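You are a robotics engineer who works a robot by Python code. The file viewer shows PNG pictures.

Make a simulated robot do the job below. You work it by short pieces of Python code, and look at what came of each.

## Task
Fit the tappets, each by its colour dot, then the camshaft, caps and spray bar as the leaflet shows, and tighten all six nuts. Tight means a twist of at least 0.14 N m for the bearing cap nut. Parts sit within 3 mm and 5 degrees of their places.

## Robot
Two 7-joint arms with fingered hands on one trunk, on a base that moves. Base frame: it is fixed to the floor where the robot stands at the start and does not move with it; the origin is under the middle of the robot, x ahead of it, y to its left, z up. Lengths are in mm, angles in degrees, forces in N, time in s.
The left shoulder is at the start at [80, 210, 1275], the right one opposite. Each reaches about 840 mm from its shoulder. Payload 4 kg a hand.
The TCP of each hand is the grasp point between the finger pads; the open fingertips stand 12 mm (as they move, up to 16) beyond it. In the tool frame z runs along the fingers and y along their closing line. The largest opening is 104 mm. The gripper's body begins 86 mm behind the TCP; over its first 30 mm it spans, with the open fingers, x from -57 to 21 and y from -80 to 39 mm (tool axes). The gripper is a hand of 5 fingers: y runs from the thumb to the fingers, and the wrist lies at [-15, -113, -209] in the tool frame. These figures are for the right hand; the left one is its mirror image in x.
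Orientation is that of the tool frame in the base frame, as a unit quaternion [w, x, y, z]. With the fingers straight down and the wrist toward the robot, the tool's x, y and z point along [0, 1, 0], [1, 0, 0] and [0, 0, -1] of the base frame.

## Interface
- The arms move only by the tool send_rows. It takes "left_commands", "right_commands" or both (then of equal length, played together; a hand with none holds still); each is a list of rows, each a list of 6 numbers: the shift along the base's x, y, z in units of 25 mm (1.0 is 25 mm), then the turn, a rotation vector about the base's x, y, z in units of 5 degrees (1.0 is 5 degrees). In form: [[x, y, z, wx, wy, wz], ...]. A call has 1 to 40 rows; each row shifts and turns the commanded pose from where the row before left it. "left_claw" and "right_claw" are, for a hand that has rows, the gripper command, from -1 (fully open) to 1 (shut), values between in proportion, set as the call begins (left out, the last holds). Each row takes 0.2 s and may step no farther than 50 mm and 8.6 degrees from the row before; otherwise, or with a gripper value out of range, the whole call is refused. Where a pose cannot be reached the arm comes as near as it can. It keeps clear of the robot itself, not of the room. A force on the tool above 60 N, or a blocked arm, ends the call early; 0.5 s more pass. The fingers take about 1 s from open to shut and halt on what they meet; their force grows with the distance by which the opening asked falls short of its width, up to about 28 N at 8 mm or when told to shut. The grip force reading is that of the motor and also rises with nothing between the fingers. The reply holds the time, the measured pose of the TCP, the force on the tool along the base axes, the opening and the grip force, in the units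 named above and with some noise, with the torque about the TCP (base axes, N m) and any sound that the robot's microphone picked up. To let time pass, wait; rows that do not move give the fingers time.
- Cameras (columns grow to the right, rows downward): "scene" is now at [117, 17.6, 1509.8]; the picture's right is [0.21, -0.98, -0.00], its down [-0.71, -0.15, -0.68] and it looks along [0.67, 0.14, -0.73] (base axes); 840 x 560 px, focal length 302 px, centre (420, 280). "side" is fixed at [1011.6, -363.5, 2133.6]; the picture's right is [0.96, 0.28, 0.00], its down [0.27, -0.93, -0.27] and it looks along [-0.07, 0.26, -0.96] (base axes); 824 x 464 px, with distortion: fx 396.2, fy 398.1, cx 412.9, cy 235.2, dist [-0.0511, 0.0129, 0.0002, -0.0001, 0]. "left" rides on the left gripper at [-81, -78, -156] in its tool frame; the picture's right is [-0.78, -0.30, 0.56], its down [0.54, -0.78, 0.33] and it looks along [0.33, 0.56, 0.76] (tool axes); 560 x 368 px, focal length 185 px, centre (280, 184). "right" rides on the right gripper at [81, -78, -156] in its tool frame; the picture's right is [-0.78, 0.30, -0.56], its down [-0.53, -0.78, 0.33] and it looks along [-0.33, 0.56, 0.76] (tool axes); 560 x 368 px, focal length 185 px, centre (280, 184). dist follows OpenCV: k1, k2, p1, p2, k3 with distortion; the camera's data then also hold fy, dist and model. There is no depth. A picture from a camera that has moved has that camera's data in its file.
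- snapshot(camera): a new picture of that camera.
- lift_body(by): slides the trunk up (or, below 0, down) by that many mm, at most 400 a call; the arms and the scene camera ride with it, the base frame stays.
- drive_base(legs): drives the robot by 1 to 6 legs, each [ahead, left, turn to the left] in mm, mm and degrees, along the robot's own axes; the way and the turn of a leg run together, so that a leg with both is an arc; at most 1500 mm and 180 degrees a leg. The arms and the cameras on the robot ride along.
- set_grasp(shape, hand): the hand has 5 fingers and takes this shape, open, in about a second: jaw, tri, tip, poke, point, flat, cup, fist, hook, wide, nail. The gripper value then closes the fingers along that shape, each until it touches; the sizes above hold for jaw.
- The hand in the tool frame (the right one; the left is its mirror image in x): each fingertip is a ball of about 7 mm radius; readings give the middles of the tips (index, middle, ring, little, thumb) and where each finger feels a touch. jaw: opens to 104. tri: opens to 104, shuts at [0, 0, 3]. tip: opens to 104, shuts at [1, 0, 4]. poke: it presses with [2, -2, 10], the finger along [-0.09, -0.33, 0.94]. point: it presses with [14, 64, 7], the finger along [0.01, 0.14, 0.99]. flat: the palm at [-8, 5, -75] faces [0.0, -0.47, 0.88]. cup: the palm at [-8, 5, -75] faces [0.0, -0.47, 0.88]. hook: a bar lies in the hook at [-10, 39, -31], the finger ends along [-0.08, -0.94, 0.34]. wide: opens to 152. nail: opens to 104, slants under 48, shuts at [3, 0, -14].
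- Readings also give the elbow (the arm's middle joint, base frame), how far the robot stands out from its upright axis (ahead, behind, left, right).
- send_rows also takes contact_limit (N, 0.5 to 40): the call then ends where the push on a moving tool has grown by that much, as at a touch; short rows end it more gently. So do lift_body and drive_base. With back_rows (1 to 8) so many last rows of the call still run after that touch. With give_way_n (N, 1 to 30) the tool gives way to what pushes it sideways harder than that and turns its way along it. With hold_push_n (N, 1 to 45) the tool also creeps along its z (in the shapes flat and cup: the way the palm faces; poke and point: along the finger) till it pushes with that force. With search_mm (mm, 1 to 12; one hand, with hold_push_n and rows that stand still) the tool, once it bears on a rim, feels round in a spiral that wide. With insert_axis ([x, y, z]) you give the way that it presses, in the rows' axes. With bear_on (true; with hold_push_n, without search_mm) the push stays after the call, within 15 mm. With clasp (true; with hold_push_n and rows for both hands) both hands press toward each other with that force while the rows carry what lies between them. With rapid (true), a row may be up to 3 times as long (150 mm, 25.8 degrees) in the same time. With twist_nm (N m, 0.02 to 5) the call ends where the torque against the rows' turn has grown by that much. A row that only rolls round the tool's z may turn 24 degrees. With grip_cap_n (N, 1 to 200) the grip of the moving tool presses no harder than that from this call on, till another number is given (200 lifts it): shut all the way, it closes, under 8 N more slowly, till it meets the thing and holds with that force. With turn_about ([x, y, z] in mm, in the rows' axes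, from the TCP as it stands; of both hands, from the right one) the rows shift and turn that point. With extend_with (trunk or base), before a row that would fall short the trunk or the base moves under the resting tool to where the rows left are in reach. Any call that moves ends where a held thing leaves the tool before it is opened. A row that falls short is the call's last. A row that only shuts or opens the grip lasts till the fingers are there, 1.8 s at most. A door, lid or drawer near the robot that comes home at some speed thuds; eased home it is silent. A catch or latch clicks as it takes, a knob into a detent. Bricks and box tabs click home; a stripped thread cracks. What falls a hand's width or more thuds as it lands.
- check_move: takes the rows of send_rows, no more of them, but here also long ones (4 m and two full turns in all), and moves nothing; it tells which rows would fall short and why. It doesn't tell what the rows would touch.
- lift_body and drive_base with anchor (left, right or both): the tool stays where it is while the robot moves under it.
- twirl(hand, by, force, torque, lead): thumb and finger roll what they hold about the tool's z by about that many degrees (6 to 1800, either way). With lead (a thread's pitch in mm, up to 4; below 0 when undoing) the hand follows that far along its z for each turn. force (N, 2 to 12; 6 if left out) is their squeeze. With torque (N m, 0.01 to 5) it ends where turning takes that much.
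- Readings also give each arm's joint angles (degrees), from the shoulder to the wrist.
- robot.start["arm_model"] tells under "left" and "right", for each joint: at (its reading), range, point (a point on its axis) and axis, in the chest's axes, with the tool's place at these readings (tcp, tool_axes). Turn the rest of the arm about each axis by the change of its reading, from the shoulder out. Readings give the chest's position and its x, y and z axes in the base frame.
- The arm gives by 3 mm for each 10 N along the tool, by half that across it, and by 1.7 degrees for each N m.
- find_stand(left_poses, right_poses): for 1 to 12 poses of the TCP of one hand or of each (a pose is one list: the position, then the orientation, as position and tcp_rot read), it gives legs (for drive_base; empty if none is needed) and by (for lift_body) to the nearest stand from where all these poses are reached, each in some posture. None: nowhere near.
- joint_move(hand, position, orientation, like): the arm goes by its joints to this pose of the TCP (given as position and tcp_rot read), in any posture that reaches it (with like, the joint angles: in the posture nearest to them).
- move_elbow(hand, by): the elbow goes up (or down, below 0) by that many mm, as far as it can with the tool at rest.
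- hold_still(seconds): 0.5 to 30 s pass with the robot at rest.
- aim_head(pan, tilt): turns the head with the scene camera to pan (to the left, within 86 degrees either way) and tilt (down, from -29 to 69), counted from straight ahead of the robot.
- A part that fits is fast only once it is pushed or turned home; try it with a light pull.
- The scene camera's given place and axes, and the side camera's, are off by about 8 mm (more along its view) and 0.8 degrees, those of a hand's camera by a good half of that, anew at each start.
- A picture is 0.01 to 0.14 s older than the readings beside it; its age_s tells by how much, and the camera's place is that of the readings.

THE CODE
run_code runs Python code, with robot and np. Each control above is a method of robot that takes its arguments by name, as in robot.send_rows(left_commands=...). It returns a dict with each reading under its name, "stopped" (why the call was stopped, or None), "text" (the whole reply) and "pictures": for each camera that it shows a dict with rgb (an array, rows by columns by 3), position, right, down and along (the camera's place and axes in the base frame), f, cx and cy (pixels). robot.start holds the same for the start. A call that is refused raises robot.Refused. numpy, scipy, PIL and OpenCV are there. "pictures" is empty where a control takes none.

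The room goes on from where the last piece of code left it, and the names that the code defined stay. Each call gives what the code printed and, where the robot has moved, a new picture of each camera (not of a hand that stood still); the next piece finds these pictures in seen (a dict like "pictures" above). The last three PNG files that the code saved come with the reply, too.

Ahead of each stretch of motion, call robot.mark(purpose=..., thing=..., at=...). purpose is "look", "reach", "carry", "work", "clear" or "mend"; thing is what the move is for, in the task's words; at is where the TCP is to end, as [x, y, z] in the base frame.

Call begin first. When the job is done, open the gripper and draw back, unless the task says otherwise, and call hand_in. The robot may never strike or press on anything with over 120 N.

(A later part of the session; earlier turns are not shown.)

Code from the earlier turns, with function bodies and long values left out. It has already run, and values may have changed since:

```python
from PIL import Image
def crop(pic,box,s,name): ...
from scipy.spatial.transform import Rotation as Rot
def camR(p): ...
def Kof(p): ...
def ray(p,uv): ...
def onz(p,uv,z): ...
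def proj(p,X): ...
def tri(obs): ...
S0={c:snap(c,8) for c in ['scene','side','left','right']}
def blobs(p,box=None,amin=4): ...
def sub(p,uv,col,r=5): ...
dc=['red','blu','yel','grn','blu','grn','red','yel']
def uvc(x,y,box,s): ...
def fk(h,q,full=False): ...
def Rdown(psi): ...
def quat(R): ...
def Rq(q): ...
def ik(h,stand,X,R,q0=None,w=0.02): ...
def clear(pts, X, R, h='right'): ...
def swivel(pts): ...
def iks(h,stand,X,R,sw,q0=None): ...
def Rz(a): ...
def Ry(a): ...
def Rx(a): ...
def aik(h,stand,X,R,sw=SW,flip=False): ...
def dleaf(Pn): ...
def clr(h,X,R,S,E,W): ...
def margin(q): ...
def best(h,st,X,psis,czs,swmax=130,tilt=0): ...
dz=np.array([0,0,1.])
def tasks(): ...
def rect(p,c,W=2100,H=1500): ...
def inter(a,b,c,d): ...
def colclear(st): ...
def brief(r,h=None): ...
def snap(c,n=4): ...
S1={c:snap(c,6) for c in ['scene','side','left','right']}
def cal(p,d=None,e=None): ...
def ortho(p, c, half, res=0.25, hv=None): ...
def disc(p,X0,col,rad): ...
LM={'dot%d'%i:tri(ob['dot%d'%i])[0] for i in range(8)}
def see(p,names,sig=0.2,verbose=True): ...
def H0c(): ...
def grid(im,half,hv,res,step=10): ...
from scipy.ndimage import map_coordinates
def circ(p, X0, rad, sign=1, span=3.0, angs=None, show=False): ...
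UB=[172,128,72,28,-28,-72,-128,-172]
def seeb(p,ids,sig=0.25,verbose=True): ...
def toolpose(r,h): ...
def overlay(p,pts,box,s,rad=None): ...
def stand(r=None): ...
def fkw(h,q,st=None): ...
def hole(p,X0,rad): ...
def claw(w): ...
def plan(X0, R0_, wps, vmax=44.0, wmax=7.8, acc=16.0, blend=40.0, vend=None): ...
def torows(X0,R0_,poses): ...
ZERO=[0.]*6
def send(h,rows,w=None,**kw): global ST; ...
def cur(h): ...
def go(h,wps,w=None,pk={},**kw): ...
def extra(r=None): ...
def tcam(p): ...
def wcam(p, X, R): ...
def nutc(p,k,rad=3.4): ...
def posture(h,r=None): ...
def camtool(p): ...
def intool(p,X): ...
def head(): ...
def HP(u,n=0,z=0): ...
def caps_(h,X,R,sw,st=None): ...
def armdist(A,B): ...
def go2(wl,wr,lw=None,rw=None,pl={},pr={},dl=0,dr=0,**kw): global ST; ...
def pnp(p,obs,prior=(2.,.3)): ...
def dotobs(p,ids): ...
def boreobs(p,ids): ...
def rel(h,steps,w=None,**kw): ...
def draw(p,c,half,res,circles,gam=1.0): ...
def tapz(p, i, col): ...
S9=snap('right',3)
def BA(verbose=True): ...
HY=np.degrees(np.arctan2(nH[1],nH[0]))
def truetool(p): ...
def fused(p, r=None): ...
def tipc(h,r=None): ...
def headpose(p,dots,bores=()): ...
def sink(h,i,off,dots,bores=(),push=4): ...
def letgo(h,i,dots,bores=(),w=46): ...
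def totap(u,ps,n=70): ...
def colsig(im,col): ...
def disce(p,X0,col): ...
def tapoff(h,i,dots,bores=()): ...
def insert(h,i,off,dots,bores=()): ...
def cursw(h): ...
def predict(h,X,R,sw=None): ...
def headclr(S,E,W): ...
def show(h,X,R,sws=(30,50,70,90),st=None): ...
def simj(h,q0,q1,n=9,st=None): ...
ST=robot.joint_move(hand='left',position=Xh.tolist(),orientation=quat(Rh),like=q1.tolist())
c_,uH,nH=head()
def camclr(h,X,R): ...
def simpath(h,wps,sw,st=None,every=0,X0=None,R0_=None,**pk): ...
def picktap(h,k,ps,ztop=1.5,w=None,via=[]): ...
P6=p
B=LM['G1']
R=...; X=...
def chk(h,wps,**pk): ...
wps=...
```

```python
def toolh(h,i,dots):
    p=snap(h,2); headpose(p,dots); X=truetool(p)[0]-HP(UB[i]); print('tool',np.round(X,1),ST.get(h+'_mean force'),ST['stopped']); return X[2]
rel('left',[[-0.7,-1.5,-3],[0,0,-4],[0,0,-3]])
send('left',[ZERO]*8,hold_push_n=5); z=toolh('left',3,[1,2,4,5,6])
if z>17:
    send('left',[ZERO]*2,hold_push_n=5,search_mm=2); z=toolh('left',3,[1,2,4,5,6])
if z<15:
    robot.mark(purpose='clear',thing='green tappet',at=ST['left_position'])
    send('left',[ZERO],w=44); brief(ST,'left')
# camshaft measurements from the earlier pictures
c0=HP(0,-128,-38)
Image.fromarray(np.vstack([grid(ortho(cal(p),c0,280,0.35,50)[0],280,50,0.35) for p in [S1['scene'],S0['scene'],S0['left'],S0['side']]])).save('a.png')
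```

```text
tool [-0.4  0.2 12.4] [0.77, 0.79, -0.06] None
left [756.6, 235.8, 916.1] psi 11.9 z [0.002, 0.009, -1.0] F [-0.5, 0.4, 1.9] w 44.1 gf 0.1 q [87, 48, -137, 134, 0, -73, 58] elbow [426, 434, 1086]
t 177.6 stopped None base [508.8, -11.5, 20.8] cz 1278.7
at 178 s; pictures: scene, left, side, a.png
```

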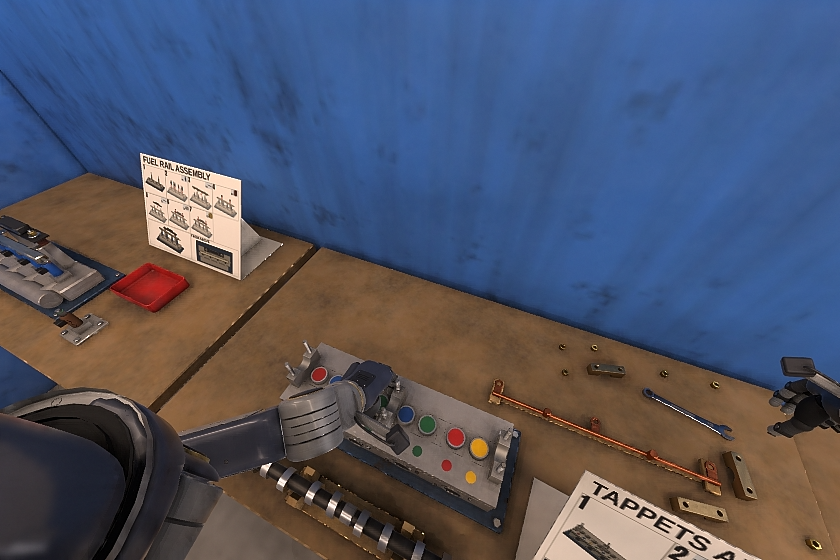

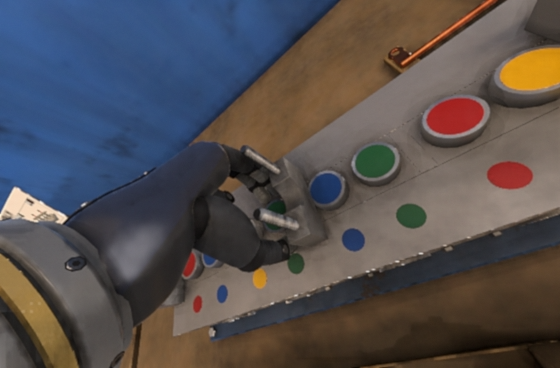

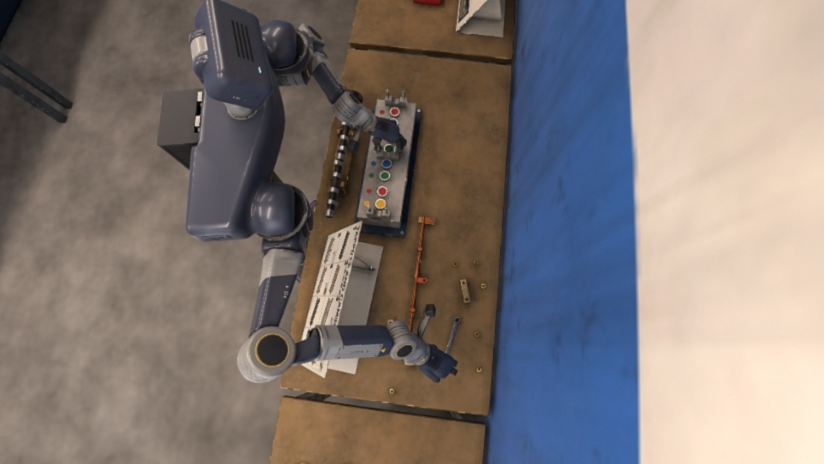

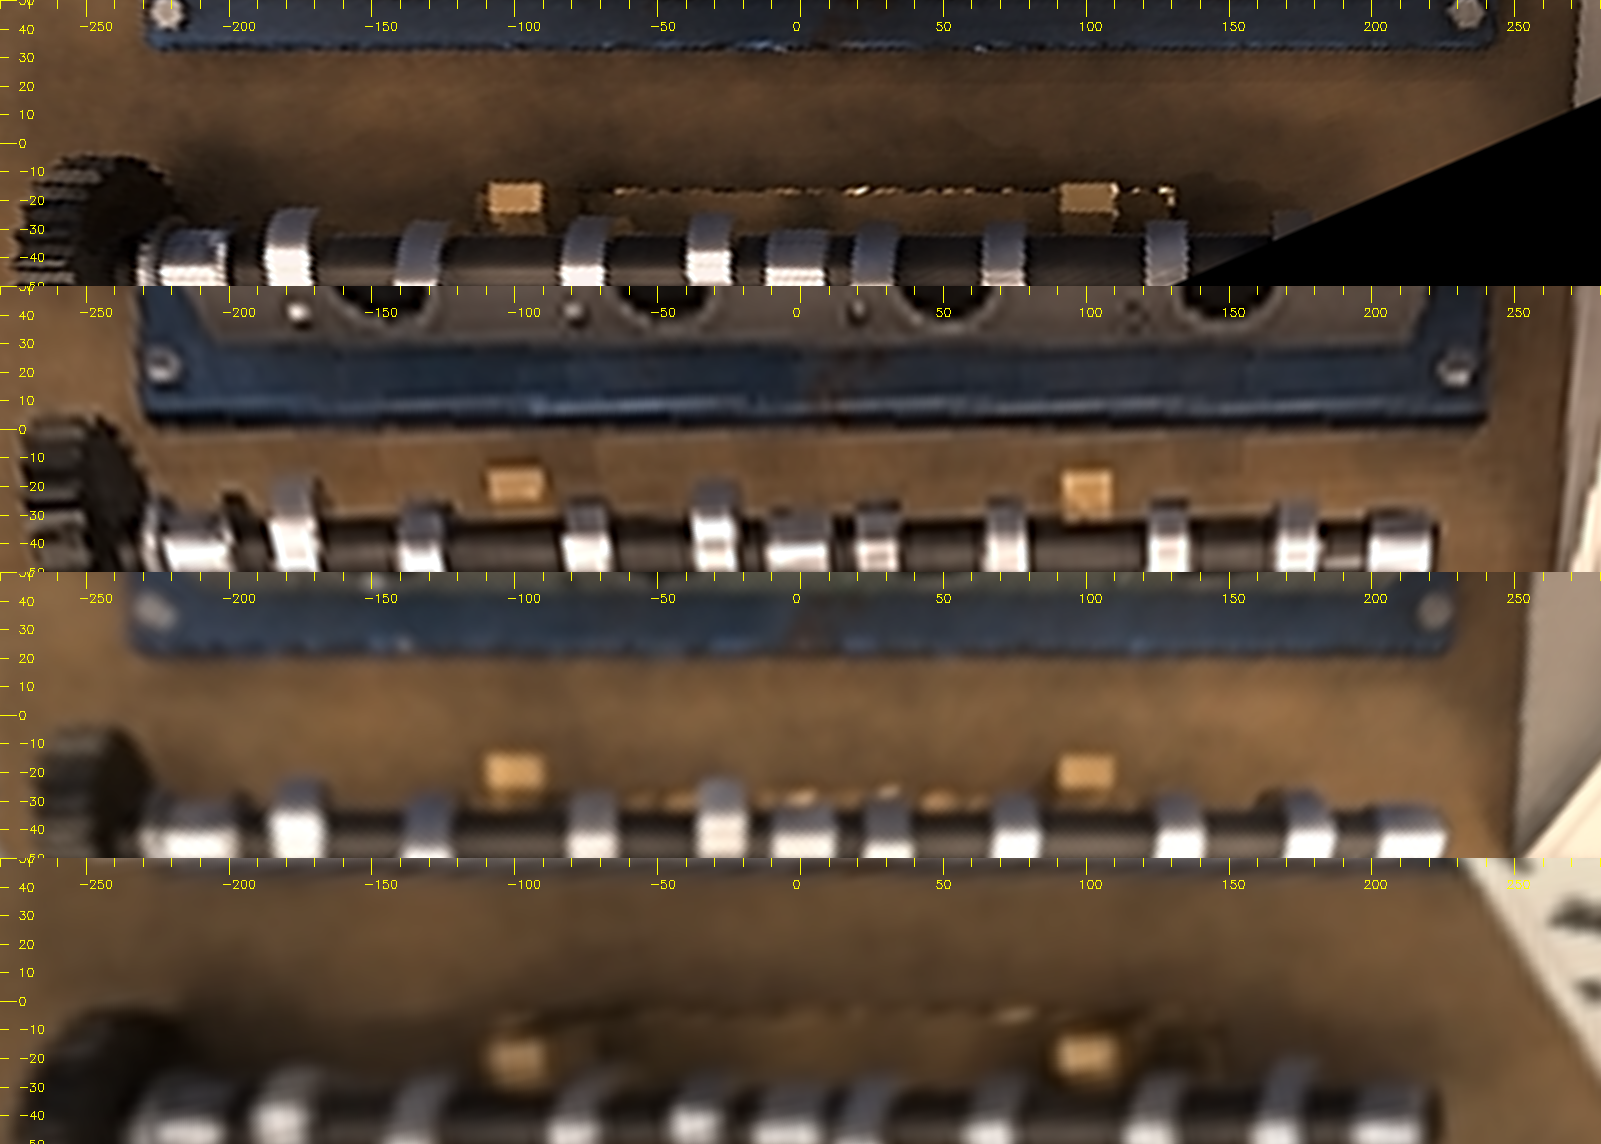

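```python
c0=HP(0,-173,-38)
Image.fromarray(np.vstack([grid((255*(ortho(cal(p),c0,280,0.35,40)[0]/255.)**.7).astype(np.uint8),280,40,0.35) for p in [S1['scene'],S0['scene'],S0['left'],S0['side'],S9,P6]])).save('a.png')
for p in [S1['scene'],S0['scene'],S0['left'],S0['side'],S9,P6]:
    v=cal(p)['position']-c0; print(np.round([v@uH,v@nH,v[2]]))
# silhouette of the plain shaft between lobes
def shaftfit(views,us,n0,z0):
    rows=[]
    for p in views:
        q=cal(p); g=p['rgb'].astype(float); sg=g[...,0]-g[...,2]
        for u in us:
            v=q['position']-HP(u,n0,z0); a=np.array([v@nH,v[2]]); a/=np.linalg.norm(a); t=np.array([a[1],-a[0]])
            s=np.arange(-20,20,.1); pr=0
            for du in (-4,-2,0,2,4):
                X=HP(u+du,n0,z0)+s[:,None]*(t[0]*nH+t[1]*dz); uv=proj(q,X)
                if uv.min()<1 or (uv>[g.shape[1]-2,g.shape[0]-2]).any(): pr=None;break
                pr=pr+map_coordinates(sg,[uv[:,1],uv[:,0]],order=3)
            if pr is None: continue
            d=np.gradient(pr); lo=s[np.argmin(np.where(s<-6,d,0))]; hi=s[np.argmax(np.where(s>6,d,0))]
            rows.append((t,(lo+hi)/2)); print(p['cam'],u,np.round(t,2),round(lo,1),round(hi,1),'mid',round((lo+hi)/2,2))
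    print(np.linalg.lstsq(np.array([r[0] for r in rows]),np.array([r[1] for r in rows]),rcond=None)[0])
shaftfit([S1['scene'],S0['scene'],S0['left'],S0['side']],[152,-152],-173,-38)
```

```text
[-136.    0.  642.]
[ -86. -495.  642.]
[  44. -126.  488.]
[-603.  331. 1260.]
[100.  62. 203.]
[-155.   61.  219.]
scene 152 [ 1. -0.] -11.1 12.8 mid 0.85
scene 152 [0.79 0.61] -13.1 11.4 mid -0.85
scene -152 [0.79 0.61] -13.7 11.4 mid -1.15
left 152 [0.97 0.25] -13.2 11.9 mid -0.65
left -152 [0.97 0.25] -12.4 12.5 mid 0.05
side 152 [ 0.97 -0.25] -10.5 16.4 mid 2.95
side -152 [ 0.97 -0.25] -10.5 14.2 mid 1.85
[ 1.14414532 -3.69020498]
at 178 s; pictures: a.png
```

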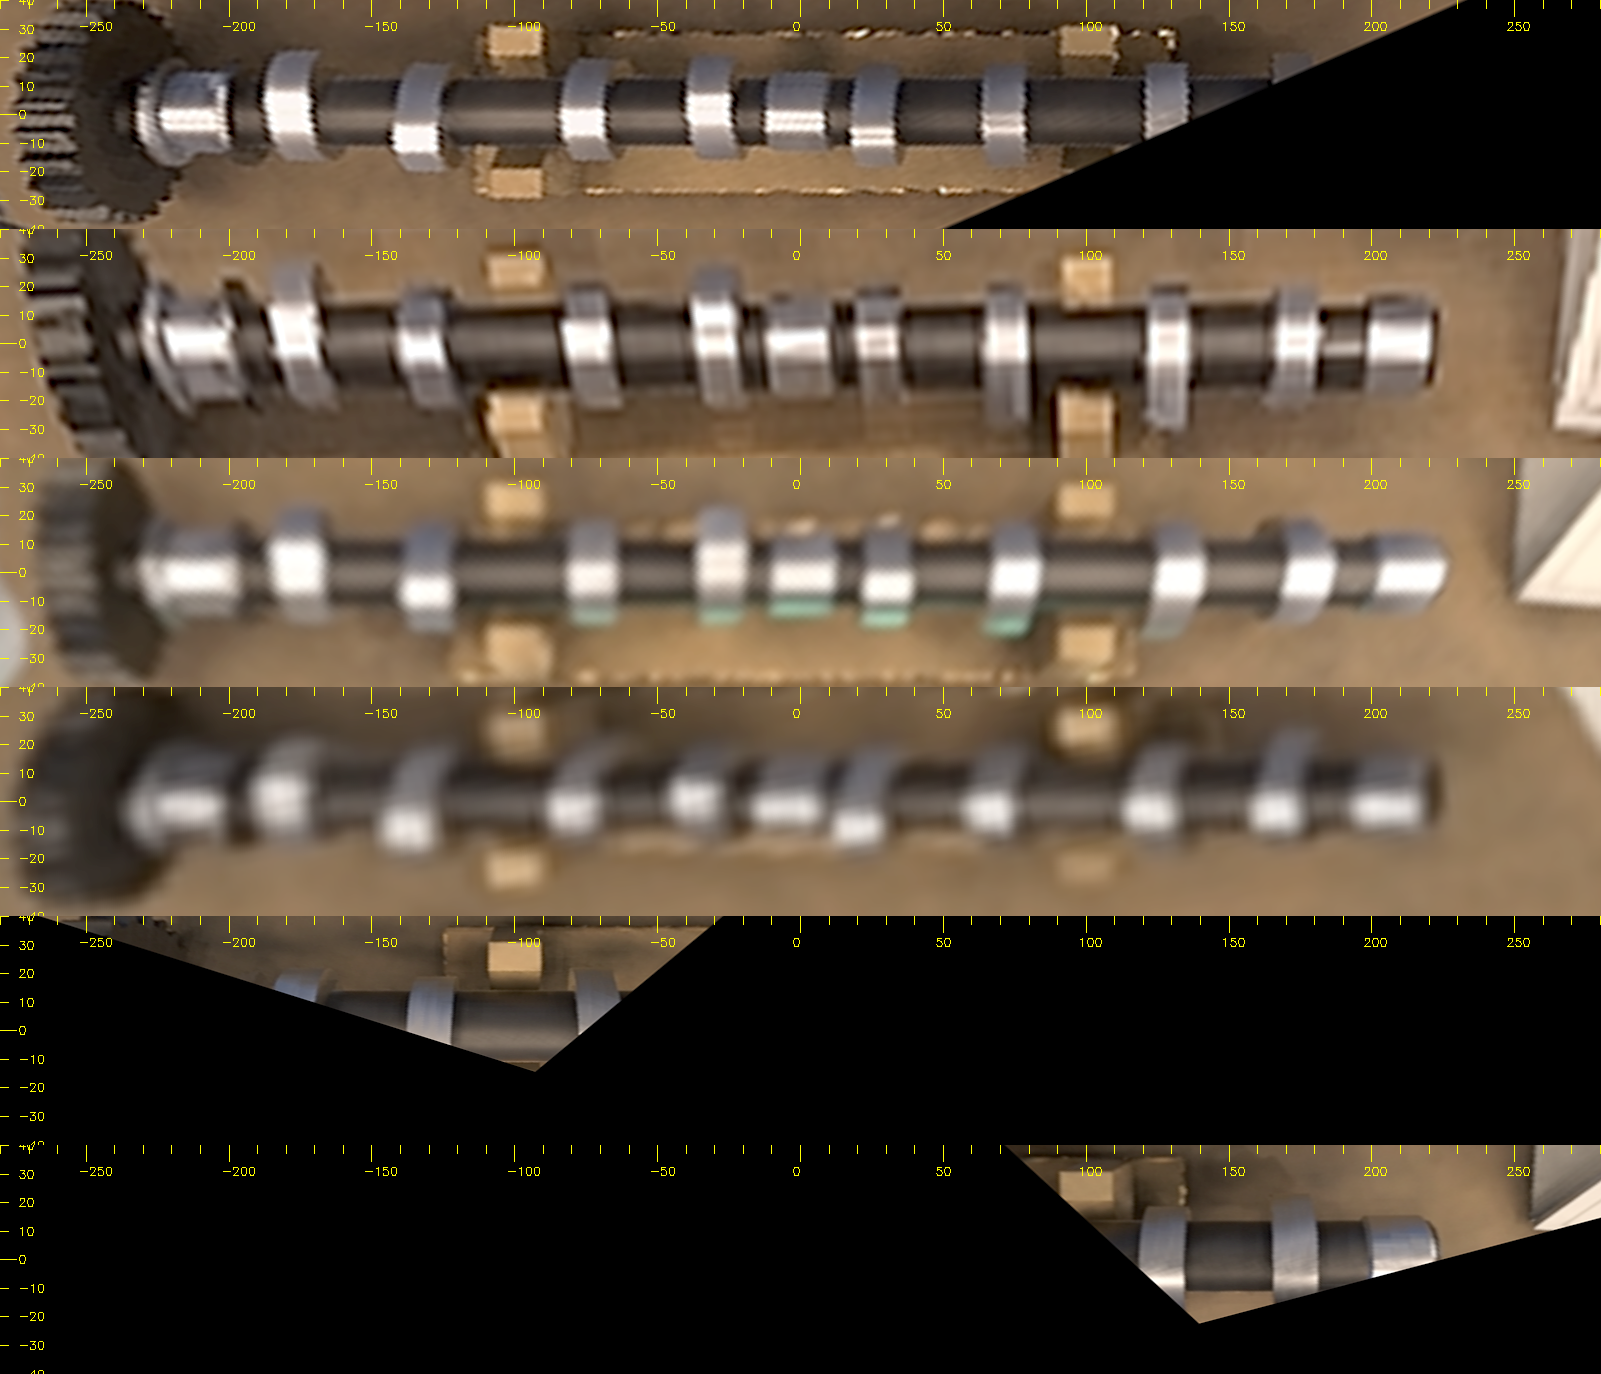

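```python
def bodyclr(st,E,W,X,R,h):
    # distance of forearm, wrist and camera from the column and the chest (rough boxes)
    m=-1 if h=='left' else 1; t=np.linspace(0,1,8)[:,None]; Pn=np.vstack([E+(W-E)*t,X+R@np.array([85*m,-85,-168.])]); rad=np.r_[[55]*8,30]
    Lc=(Pn-[st[0],st[1],st[3]])@Rz(st[2])
    def box(lo,hi): return (np.linalg.norm(np.maximum(np.maximum(np.array(lo)-Lc,Lc-np.array(hi)),0),axis=1)-rad).min()
    return min(box([-200,-85,-1200],[-45,85,0]),box([-110,-230,-110],[110,230,120]))
CU={'left':150,'right':-150}
def cameval(st,tilt,verbose=False):
    out={}
    for h in CU:
        b=None
        for sw in range(20,135,10):
            sc=[]
            for n,z in [(-172,-41),(-172,100),(0,105),(0,34)]:
                X=HP(CU[h],n,z); R=Rdown(HY)@Rx(tilt); o=aik(h,st,X,R,[sw])
                if o is None: sc.append([-99]*4); continue
                q,S,E,W=o; ca,ch=clr(h,X,R,S,E,W); sc.append([min(ca[0],ch),3*margin(q[0]),headclr(S,E[0],W),bodyclr(st,E[0],W,X,R,h)])
            sc=np.min(sc,0)
            if b is None or sc.min()>b[0]: b=(sc.min(),sw,np.round(sc).astype(int).tolist())
        out[h]=b[1:]
    return out
print(np.round(Rdown(HY)@Rx(15)@np.array([-15,-113,-209.])))
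for st in [stand(),(*stand()[:3],1380),(300,130,9,1280),(250,120,9,1280),(250,120,9,1200),(200,110,9,1250),(300,60,20,1280),(220,50,20,1280),(260,-20,20,1280),(200,-50,20,1280)]:
    for tilt in (0,-15): print(np.round(st),tilt,cameval(st,tilt))
```

```text
[-52. -24. 231.]
[ 513.  -10.   21. 1279.] 0 {'left': (20, [190, -126, 128, -30]), 'right': (80, [25, -40, 93, -55])}
[ 513.  -10.   21. 1279.] -15 {'left': (50, [261, -133, 130, -55]), 'right': (90, [44, -45, 100, -55])}
[ 513.  -10.   21. 1380.] 0 {'left': (130, [324, -105, 128, 60]), 'right': (70, [33, -23, 113, -15])}
[ 513.  -10.   21. 1380.] -15 {'left': (60, [327, -125, 130, -55]), 'right': (70, [21, -55, 103, -55])}
[ 300  130    9 1280] 0 {'left': (70, [324, -3, 128, 16]), 'right': (70, [70, -1, 128, 16])}
[ 300  130    9 1280] -15 {'left': (80, [327, -46, 130, -35]), 'right': (80, [69, -43, 130, -34])}
[ 250  120    9 1280] 0 {'left': (50, [324, 23, 128, 42]), 'right': (40, [70, 25, 127, 35])}
[ 250  120    9 1280] -15 {'left': (70, [327, -13, 130, 14]), 'right': (70, [69, -10, 130, 17])}
[ 250  120    9 1200] 0 {'left': (70, [324, 16, 127, 52]), 'right': (70, [70, 18, 126, 56])}
[ 250  120    9 1200] -15 {'left': (40, [327, -11, 130, 10]), 'right': (40, [69, -9, 130, 15])}
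[ 200  110    9 1250] 0 {'left': (60, [324, 47, 128, 88]), 'right': (60, [70, 49, 128, 91])}
[ 200  110    9 1250] -15 {'left': (50, [327, 25, 130, 40]), 'right': (50, [69, 27, 130, 45])}
[ 300   60   20 1280] 0 {'left': (50, [324, 22, 128, 38]), 'right': (70, [66, 5, 126, 6])}
[ 300   60   20 1280] -15 {'left': (80, [327, -17, 130, 10]), 'right': (40, [69, -37, 130, -43])}
[ 220   50   20 1280] 0 {'left': (40, [324, 68, 128, 88]), 'right': (70, [70, 37, 128, 78])}
[ 220   50   20 1280] -15 {'left': (60, [327, 43, 130, 66]), 'right': (70, [69, 11, 130, 35])}
[ 260  -20   20 1280] 0 {'left': (70, [324, 61, 128, 107]), 'right': (100, [70, 44, 128, 71])}
[ 260  -20   20 1280] -15 {'left': (80, [327, 33, 130, 76]), 'right': (100, [69, 15, 130, 22])}
[ 200  -50   20 1280] 0 {'left': (70, [324, 101, 128, 147]), 'right': (90, [70, 67, 128, 138])}
[ 200  -50   20 1280] -15 {'left': (80, [327, 70, 130, 127]), 'right': (20, [69, 45, 130, 69])}
at 178 s; pictures: none, as the robot has not moved
```

```python
s0=stand(); fw=np.array([np.cos(np.radians(s0[2])),np.sin(np.radians(s0[2]))])
for d,l in [(0,0),(200,0),(260,0),(300,0),(260,60),(300,100)]:
    st=(s0[0]-d*fw[0]-l*fw[1],s0[1]-d*fw[1]+l*fw[0],s0[2],s0[3])
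    for tilt in (0,20): print(d,l,np.round(st),tilt,cameval(st,tilt))
```

```text
0 0 [ 513.  -10.   21. 1279.] 0 {'left': (20, [190, -126, 128, -30]), 'right': (80, [25, -40, 93, -55])}
0 0 [ 513.  -10.   21. 1279.] 20 {'left': (130, [321, -38, 133, -9]), 'right': (60, [-25, -39, 52, -55])}
200 0 [ 326.  -81.   21. 1279.] 0 {'left': (110, [324, 34, 128, 121]), 'right': (100, [70, 39, 128, 30])}
200 0 [ 326.  -81.   21. 1279.] 20 {'left': (90, [321, 79, 133, 158]), 'right': (100, [65, 76, 133, 107])}
260 0 [ 270. -102.   21. 1279.] 0 {'left': (100, [324, 65, 128, 157]), 'right': (100, [70, 58, 128, 90])}
260 0 [ 270. -102.   21. 1279.] 20 {'left': (90, [321, 108, 133, 185]), 'right': (100, [69, 87, 133, 167])}
300 0 [ 232. -117.   21. 1279.] 0 {'left': (90, [324, 85, 128, 173]), 'right': (100, [70, 71, 128, 130])}
300 0 [ 232. -117.   21. 1279.] 20 {'left': (80, [321, 113, 133, 185]), 'right': (100, [72, 91, 133, 202])}
260 60 [ 248.  -46.   21. 1279.] 0 {'left': (80, [324, 77, 128, 133]), 'right': (100, [70, 54, 128, 90])}
260 60 [ 248.  -46.   21. 1279.] 20 {'left': (80, [321, 106, 133, 168]), 'right': (100, [72, 79, 133, 167])}
300 100 [ 197.  -23.   21. 1279.] 0 {'left': (50, [324, 98, 128, 126]), 'right': (90, [70, 69, 128, 130])}
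300 100 [ 197.  -23.   21. 1279.] 20 {'left': (90, [321, 112, 133, 189]), 'right': (90, [72, 90, 133, 173])}
at 178 s; pictures: none, as the robot has not moved
```

```python
back=280.; f3=np.r_[fw,0]; RC=Rdown(HY)
GP={h:HP(CU[h],-171.9,-41.5) for h in CU}
pre={h:np.r_[(GP[h]+back*f3)[:2],1010] for h in CU}
X,R=cur('left'); wl=[(X+[0,0,30]+1.5*uH,R,10),(X+[0,0,62]+6*uH+8*nH,R,25),(HP(90,75,100),RC,50),(pre['left'],RC)]
X,R=cur('right'); wr=[(np.array([1050,0,1000.]),RC,150),(pre['right'],RC)]
simpath('left',wl,52,every=3); simpath('right',wr,105,every=3); chk('left',wl); chk('right',wr)
print(armdist(caps_('left',pre['left'],RC,55)[0],caps_('right',pre['right'],RC,105)[0]))
```

```text
0 [757 236 927] unz [30  1 22] stud 39 [  87   48 -134  135    2  -75   56] [288 199  12  75 117 104]
3 [801 288 996] unz [74 54 91] stud 79 [ 77  48 -98 133  30 -83  37] [340 251  14  83 147 147]
6 [ 827  400 1009] unz [180  96 104] stud 76 [ 81  51 -80 117  49 -78  13] [385 360  26  78 143 183]
8 [ 829  427 1010] unz [207 102 105] stud 76 [ 81  52 -78 113  52 -77   8] [385 387  26  77 146 180]
rows 9 min arm,hand,margin,|q6|,head,cam [288. 199.   8.  75. 117. 104.]
0 [1090 -360  974] unz [-612  236   69] stud 454 [  95   91 -111   96   57  -43   55] [ 95 138  12  43 296 338]
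3 [1078 -248  982] unz [-499  241   77] stud 361 [  85   92 -111  107   49  -50   70] [109 139  22  50 295 262]
6 [1062 -119  991] unz [-369  247   87] stud 273 [  66   94 -111  112   46  -59   83] [133 140  30  59 227 206]
9 [1015    2 1000] unz [-243  219   95] stud 196 [  43   95 -109  114   47  -71   97] [122 123  29  71 181 189]
12 [ 925   94 1007] unz [-137  144  102] stud 138 [  18   96 -108  114   52  -85  115] [127 127  28  85 177 168]
15 [ 876  131 1010] unz [-93 102 105] stud 121 [   5   96 -108  112   57  -91  123] [143 147  24  91 194 162]
rows 16 min arm,hand,margin,|q6|,head,cam [ 95. 120.  12.  43. 171. 161.]
every row is in reach
every row is in reach
70.00000543379869
at 178 s; pictures: scene, side
```

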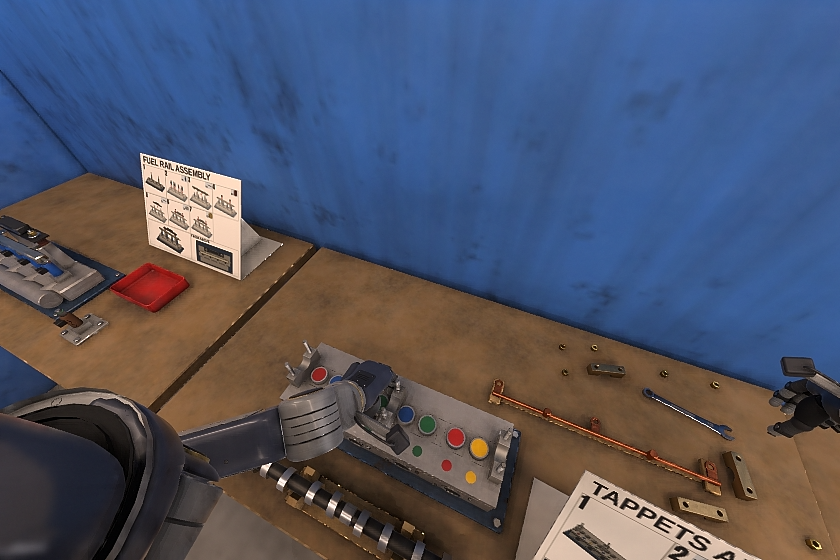

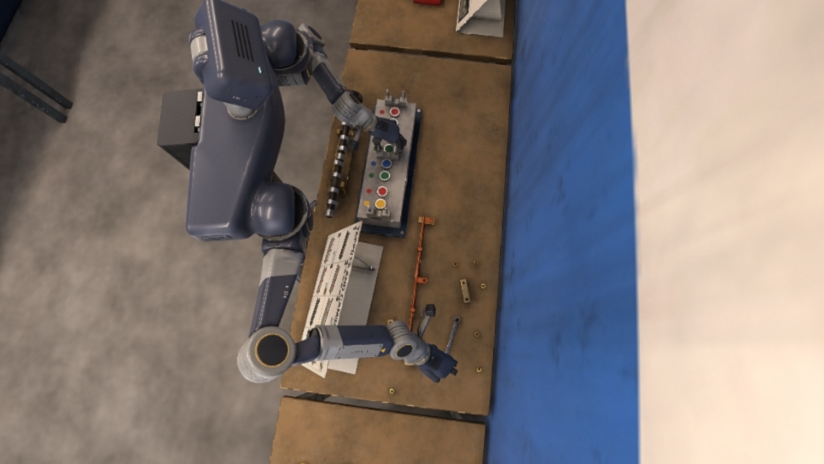

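```python
robot.mark(purpose='reach',thing='camshaft',at=np.round(GP['left'],1).tolist())
go2(wl,wr,pl=dict(acc=10)); print(posture('left')[0],posture('right')[0])
V={c:snap(c,2) for c in ['scene','side','left','right']}
```

```text
left [827.6, 426.5, 1006.9] psi 8.9 z [-0.004, -0.002, -1.0] F [-0.7, -0.2, 0.1] w 44.0 gf 0.0 q [83, 61, -85, 113, 56, -70, 14] elbow [428, 463, 1129]
right [876.6, 131.3, 1012.9] psi 8.9 z [0.004, 0.002, -1.0] F [-0.3, 0.6, -0.1] w 44.2 gf 0.1 q [7, 90, -103, 113, 52, -96, 120] elbow [957, -124, 1280]
t 181.6 stopped None base [508.8, -11.5, 20.8] cz 1277.2
sw 62 arm 387 hand 387 sw 97 arm 128 hand 147
at 182 s; pictures: scene, right, left, side
```

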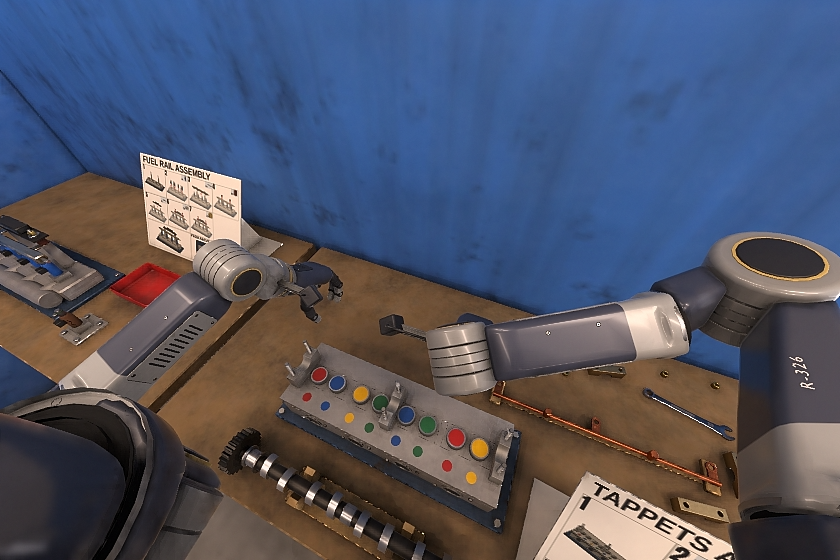

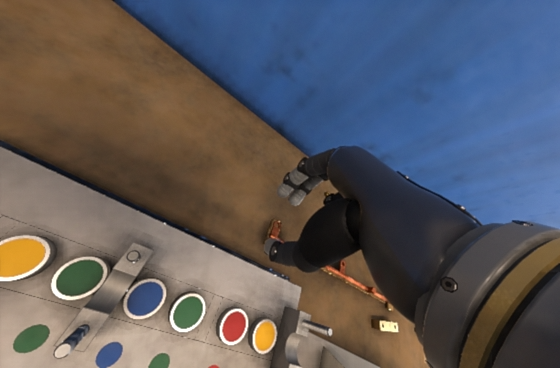

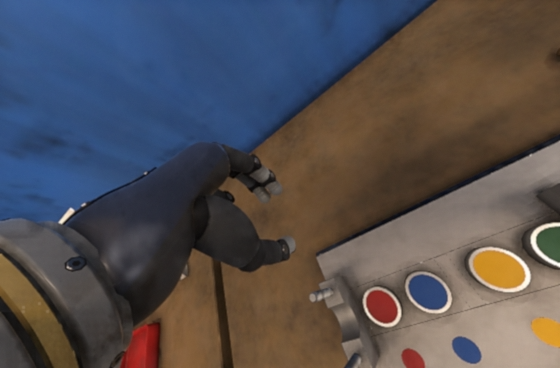

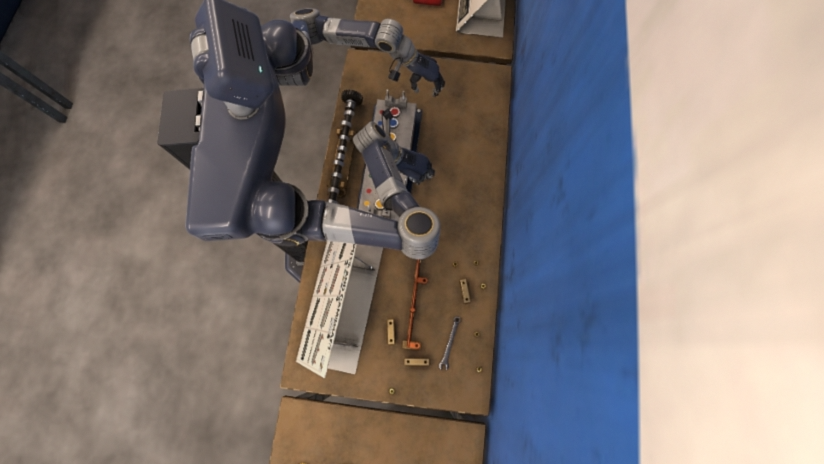

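```python
ps_=V['scene']; pnp(ps_,dotobs(ps_,range(8)),(1,.1))
pr_=fused(V['right']); pnp(pr_,dotobs(pr_,[3,4])+[(HP(UB[i],0,11.9),disce(pr_,HP(UB[i],0,11.9),dc[i])[0]) for i in (4,5,6,7)],(2,.2))
for i in range(8):
    o=[(cal(ps_),disce(ps_,HP(UB[i],0,12),dc[i])[0])]
    p2=pr_ if i>=3 else fused(V['left'])
    if i<3: pnp(p2,dotobs(p2,[0,1]),(1,.1))
    o.append((cal(p2),disce(p2,HP(UB[i],0,12),dc[i])[0])); Xt=tri(o)[0]-HP(UB[i]); print(i,dc[i],np.round(Xt,1),tapz(ps_,i,dc[i])[0])
ST=robot.set_grasp(shape='tip',hand='left'); ST=robot.set_grasp(shape='tip',hand='right')
ST=robot.drive_base(legs=[[-back,0,0]]); brief(ST); print(ST['left_fingertips'],ST['right_fingertips'])
V={c:snap(c,3) for c in ['scene','left','right']}
```

```text
0 red [-0.3 -0.1 12.7] 12.2
1 blu [-0.4  0.  12. ] 11.73
2 yel [-0.3  0.2 11.4] 11.51
3 grn [ 0.2 -0.2 10.9] 13.38
4 blu [-0.  -0.1 11.4] 10.65
5 grn [-0.2 -0.5 11.9] 10.0
6 red [ 0.2 -0.1 11.7] 12.39
7 yel [ 0.2  0.1 11.9] 12.76
left [568.0, 328.0, 1009.0] psi 9.1 z [-0.004, -0.002, -1.0] F [-0.6, -0.5, 0.1] w 99.1 gf 0.0 q [83, 61, -85, 113, 56, -70, 14] elbow [169, 363, 1129]
right [617.6, 33.0, 1012.0] psi 9.1 z [0.004, 0.002, -1.0] F [-0.3, -0.1, 0.2] w 95.5 gf 0.1 q [7, 90, -103, 113, 52, -96, 120] elbow [701, -223, 1282]
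t 185.9 stopped None base [251.1, -105.4, 20.8] cz 1280.1
[[-0.4, 58.2, 2.1], [9.0, -3.5, -46.7], [25.1, -6.9, -55.2], [36.3, -8.2, -61.7], [0.1, -59.8, 1.8]] [[-0.3, 55.7, 2.6], [-9.3, -4.3, -47.2], [-25.1, -7.7, -55.1], [-35.9, -8.1, -62.2], [0.9, -59.8, 1.5]]
at 187 s; pictures: scene, right, left, side
```

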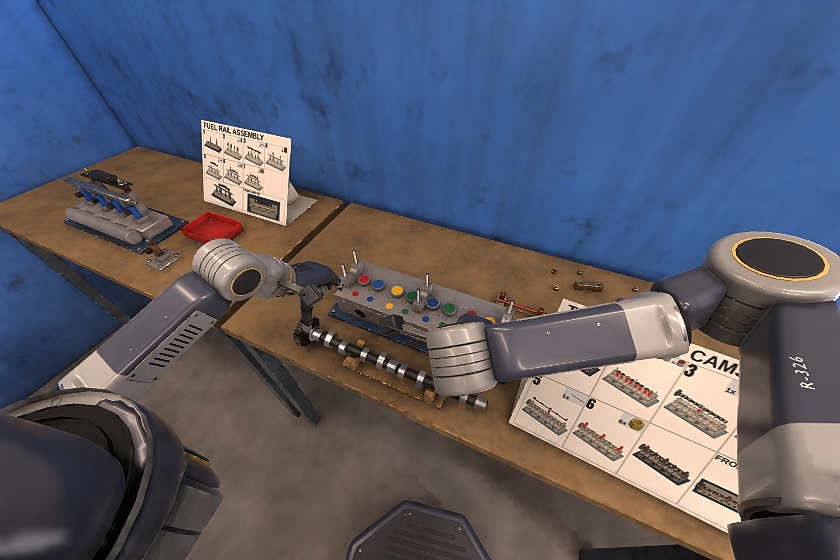

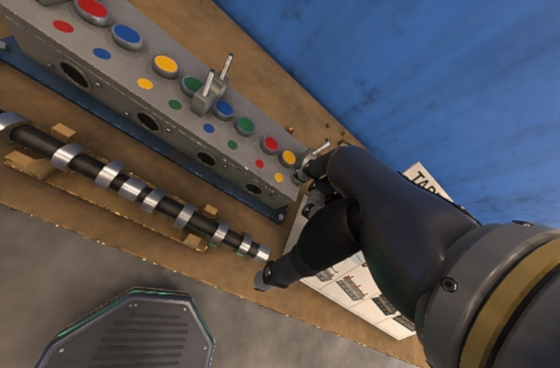

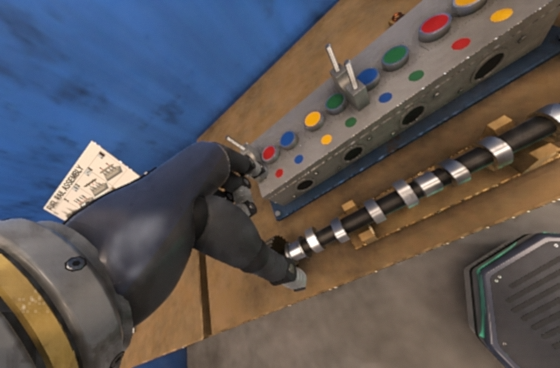

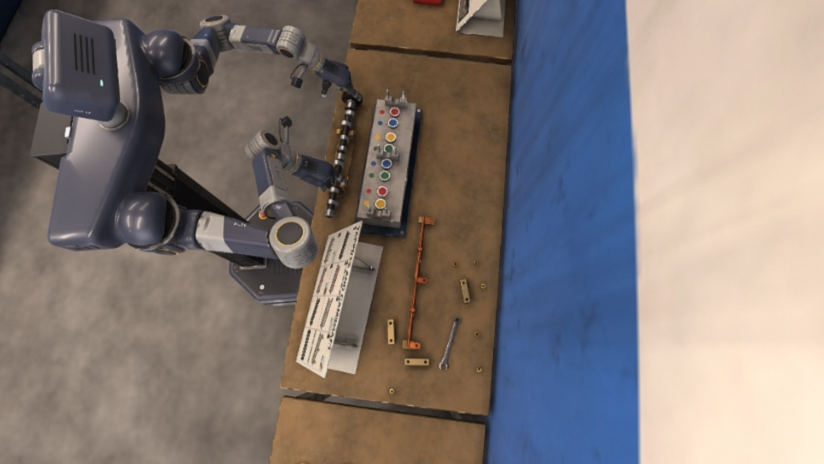

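```python
for h,d in (('left',[1,2,3,4,5,6]),('right',[0,1,2,3,4,5,6])):
    p=V[h]; print(h,headpose(p,d),np.round(truetool(p)[0]-ST[h+'_position'],1))
def lean(h,a): return Rot.from_rotvec(np.radians(a)*nH*(1 if h=='left' else -1)).as_matrix()@RC
RG_={h:lean(h,6) for h in CU}
print({h:np.round([(RG_[h]@[0,0,-100])@uH],1) for h in CU})
GP={h:HP(np.sign(CU[h])*149.5,-171.9,-41.5) for h in CU}
print(armdist(caps_('left',GP['left'],RG_['left'],60)[0],caps_('right',GP['right'],RG_['right'],97)[0]))
wl=[(GP['left']+60*dz,RG_['left'],20),(GP['left']+28*dz,RG_['left'])]; wr=[(GP['right']+60*dz,RG_['right'],20),(GP['right']+28*dz,RG_['right'])]
simpath('left',wl,60); simpath('right',wr,95)
crop(V['scene'],(500,330,760,540),5,'a.png')
```

```text
left (array([ 0.21, -0.22, -0.64,  0.05,  0.02,  0.04]), 0.02) [ 1.1  0.  -0.8]
right (array([-0.48,  0.13, -0.59, -0.12,  0.07, -0.01]), 0.02) [ 0.4  0.8 -0.6]
{'left': array([-10.5]), 'right': array([10.5])}
34.80972073937372
rows 6 min arm,hand,margin,|q6|,head,cam [433. 344.  18.  55. 230. 212.]
rows 6 min arm,hand,margin,|q6|,head,cam [105. 106.  18.  91. 196. 212.]
at 187 s; pictures: a.png
```

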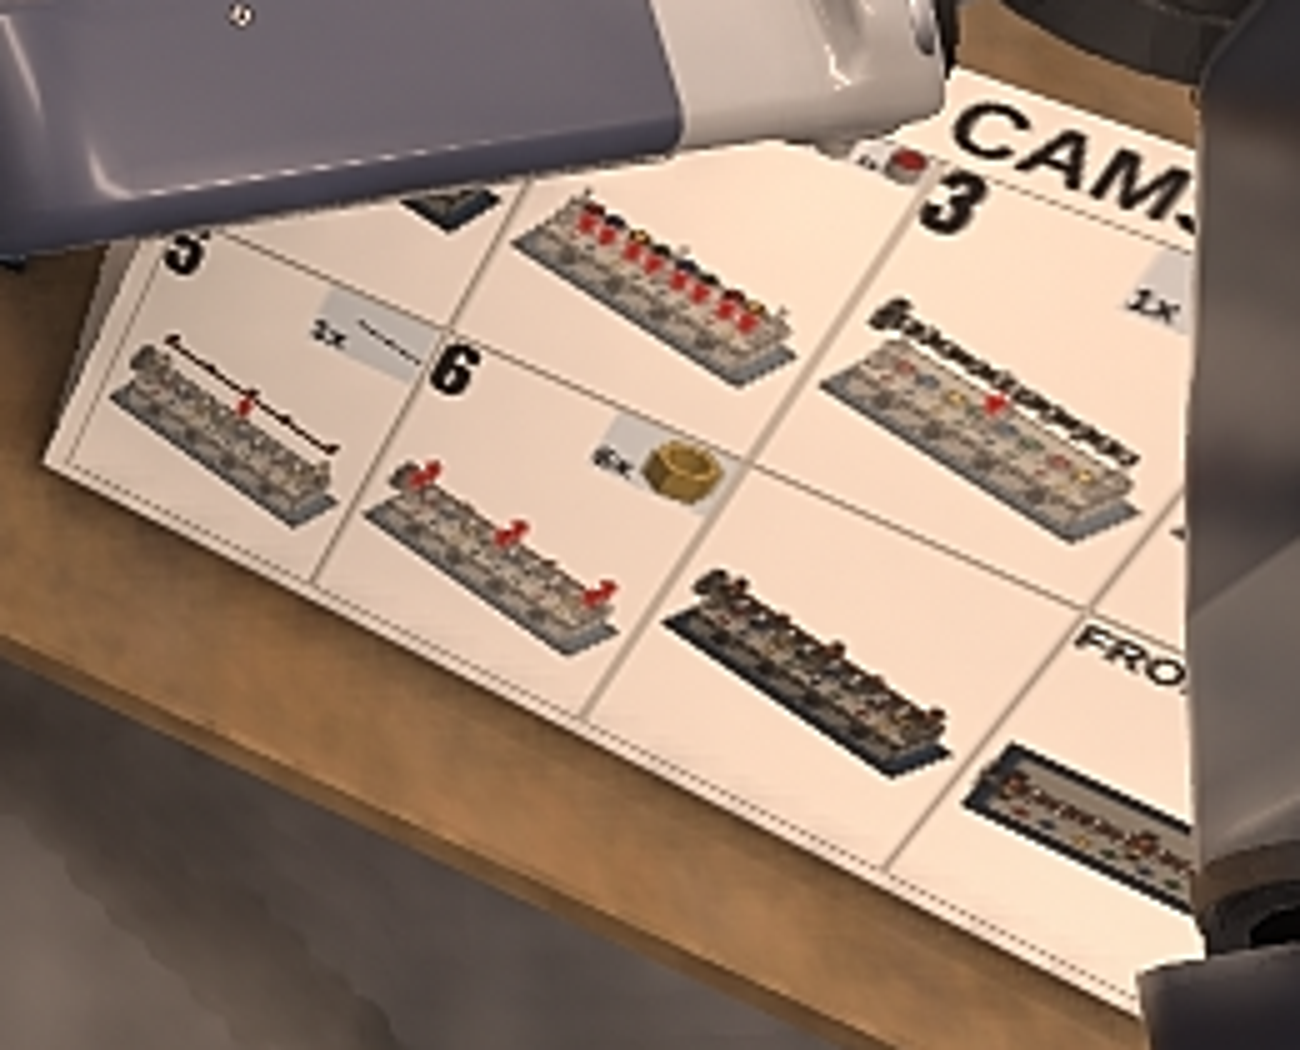

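```python
RG_={h:lean(h,5) for h in CU}
wl=[(GP['left']+70*dz,RG_['left'],20),(GP['left']+30*dz,RG_['left'])]; wr=[(GP['right']+70*dz,RG_['right'],20),(GP['right']+30*dz,RG_['right'])]
go2(wl,wr,lw=46,rw=46,pl=dict(acc=10),pr=dict(acc=10)); print(posture('left')[0],posture('right')[0]); print(ST['left_fingertips'],ST['right_fingertips'])
V={c:snap(c,3) for c in ['left','right']}
Image.fromarray(np.vstack([np.array(Image.fromarray(V[h]['rgb']).resize((1120,736),Image.BICUBIC)) for h in V])).save('a.png')
```

```text
left [567.6, 326.4, 891.1] psi 9.1 z [-0.012, 0.081, -0.997] F [0.6, 0.7, -0.7] w 45.9 gf 0.1 q [89, 48, -103, 106, 35, -56, 11] elbow [156, 322, 1080]
right [613.1, 31.4, 894.0] psi 9.1 z [0.015, -0.084, -0.996] F [0.5, 0.2, -0.7] w 45.6 gf 0.2 q [1, 77, -118, 100, 41, -90, 124] elbow [685, -191, 1217]
t 190.9 stopped None base [251.1, -105.4, 20.8] cz 1277.1
sw 59 arm 437 hand 348 sw 98 arm 111 hand 106
[[0.0, 29.5, 4.0], [9.0, -3.5, -46.7], [25.1, -6.9, -55.2], [36.3, -8.2, -61.7], [0.6, -30.9, 2.5]] [[-0.4, 30.1, 4.0], [-9.3, -4.3, -47.2], [-25.1, -7.7, -55.1], [-35.9, -8.1, -62.2], [0.4, -30.6, 3.2]]
at 191 s; pictures: scene, right, left, side, a.png
```

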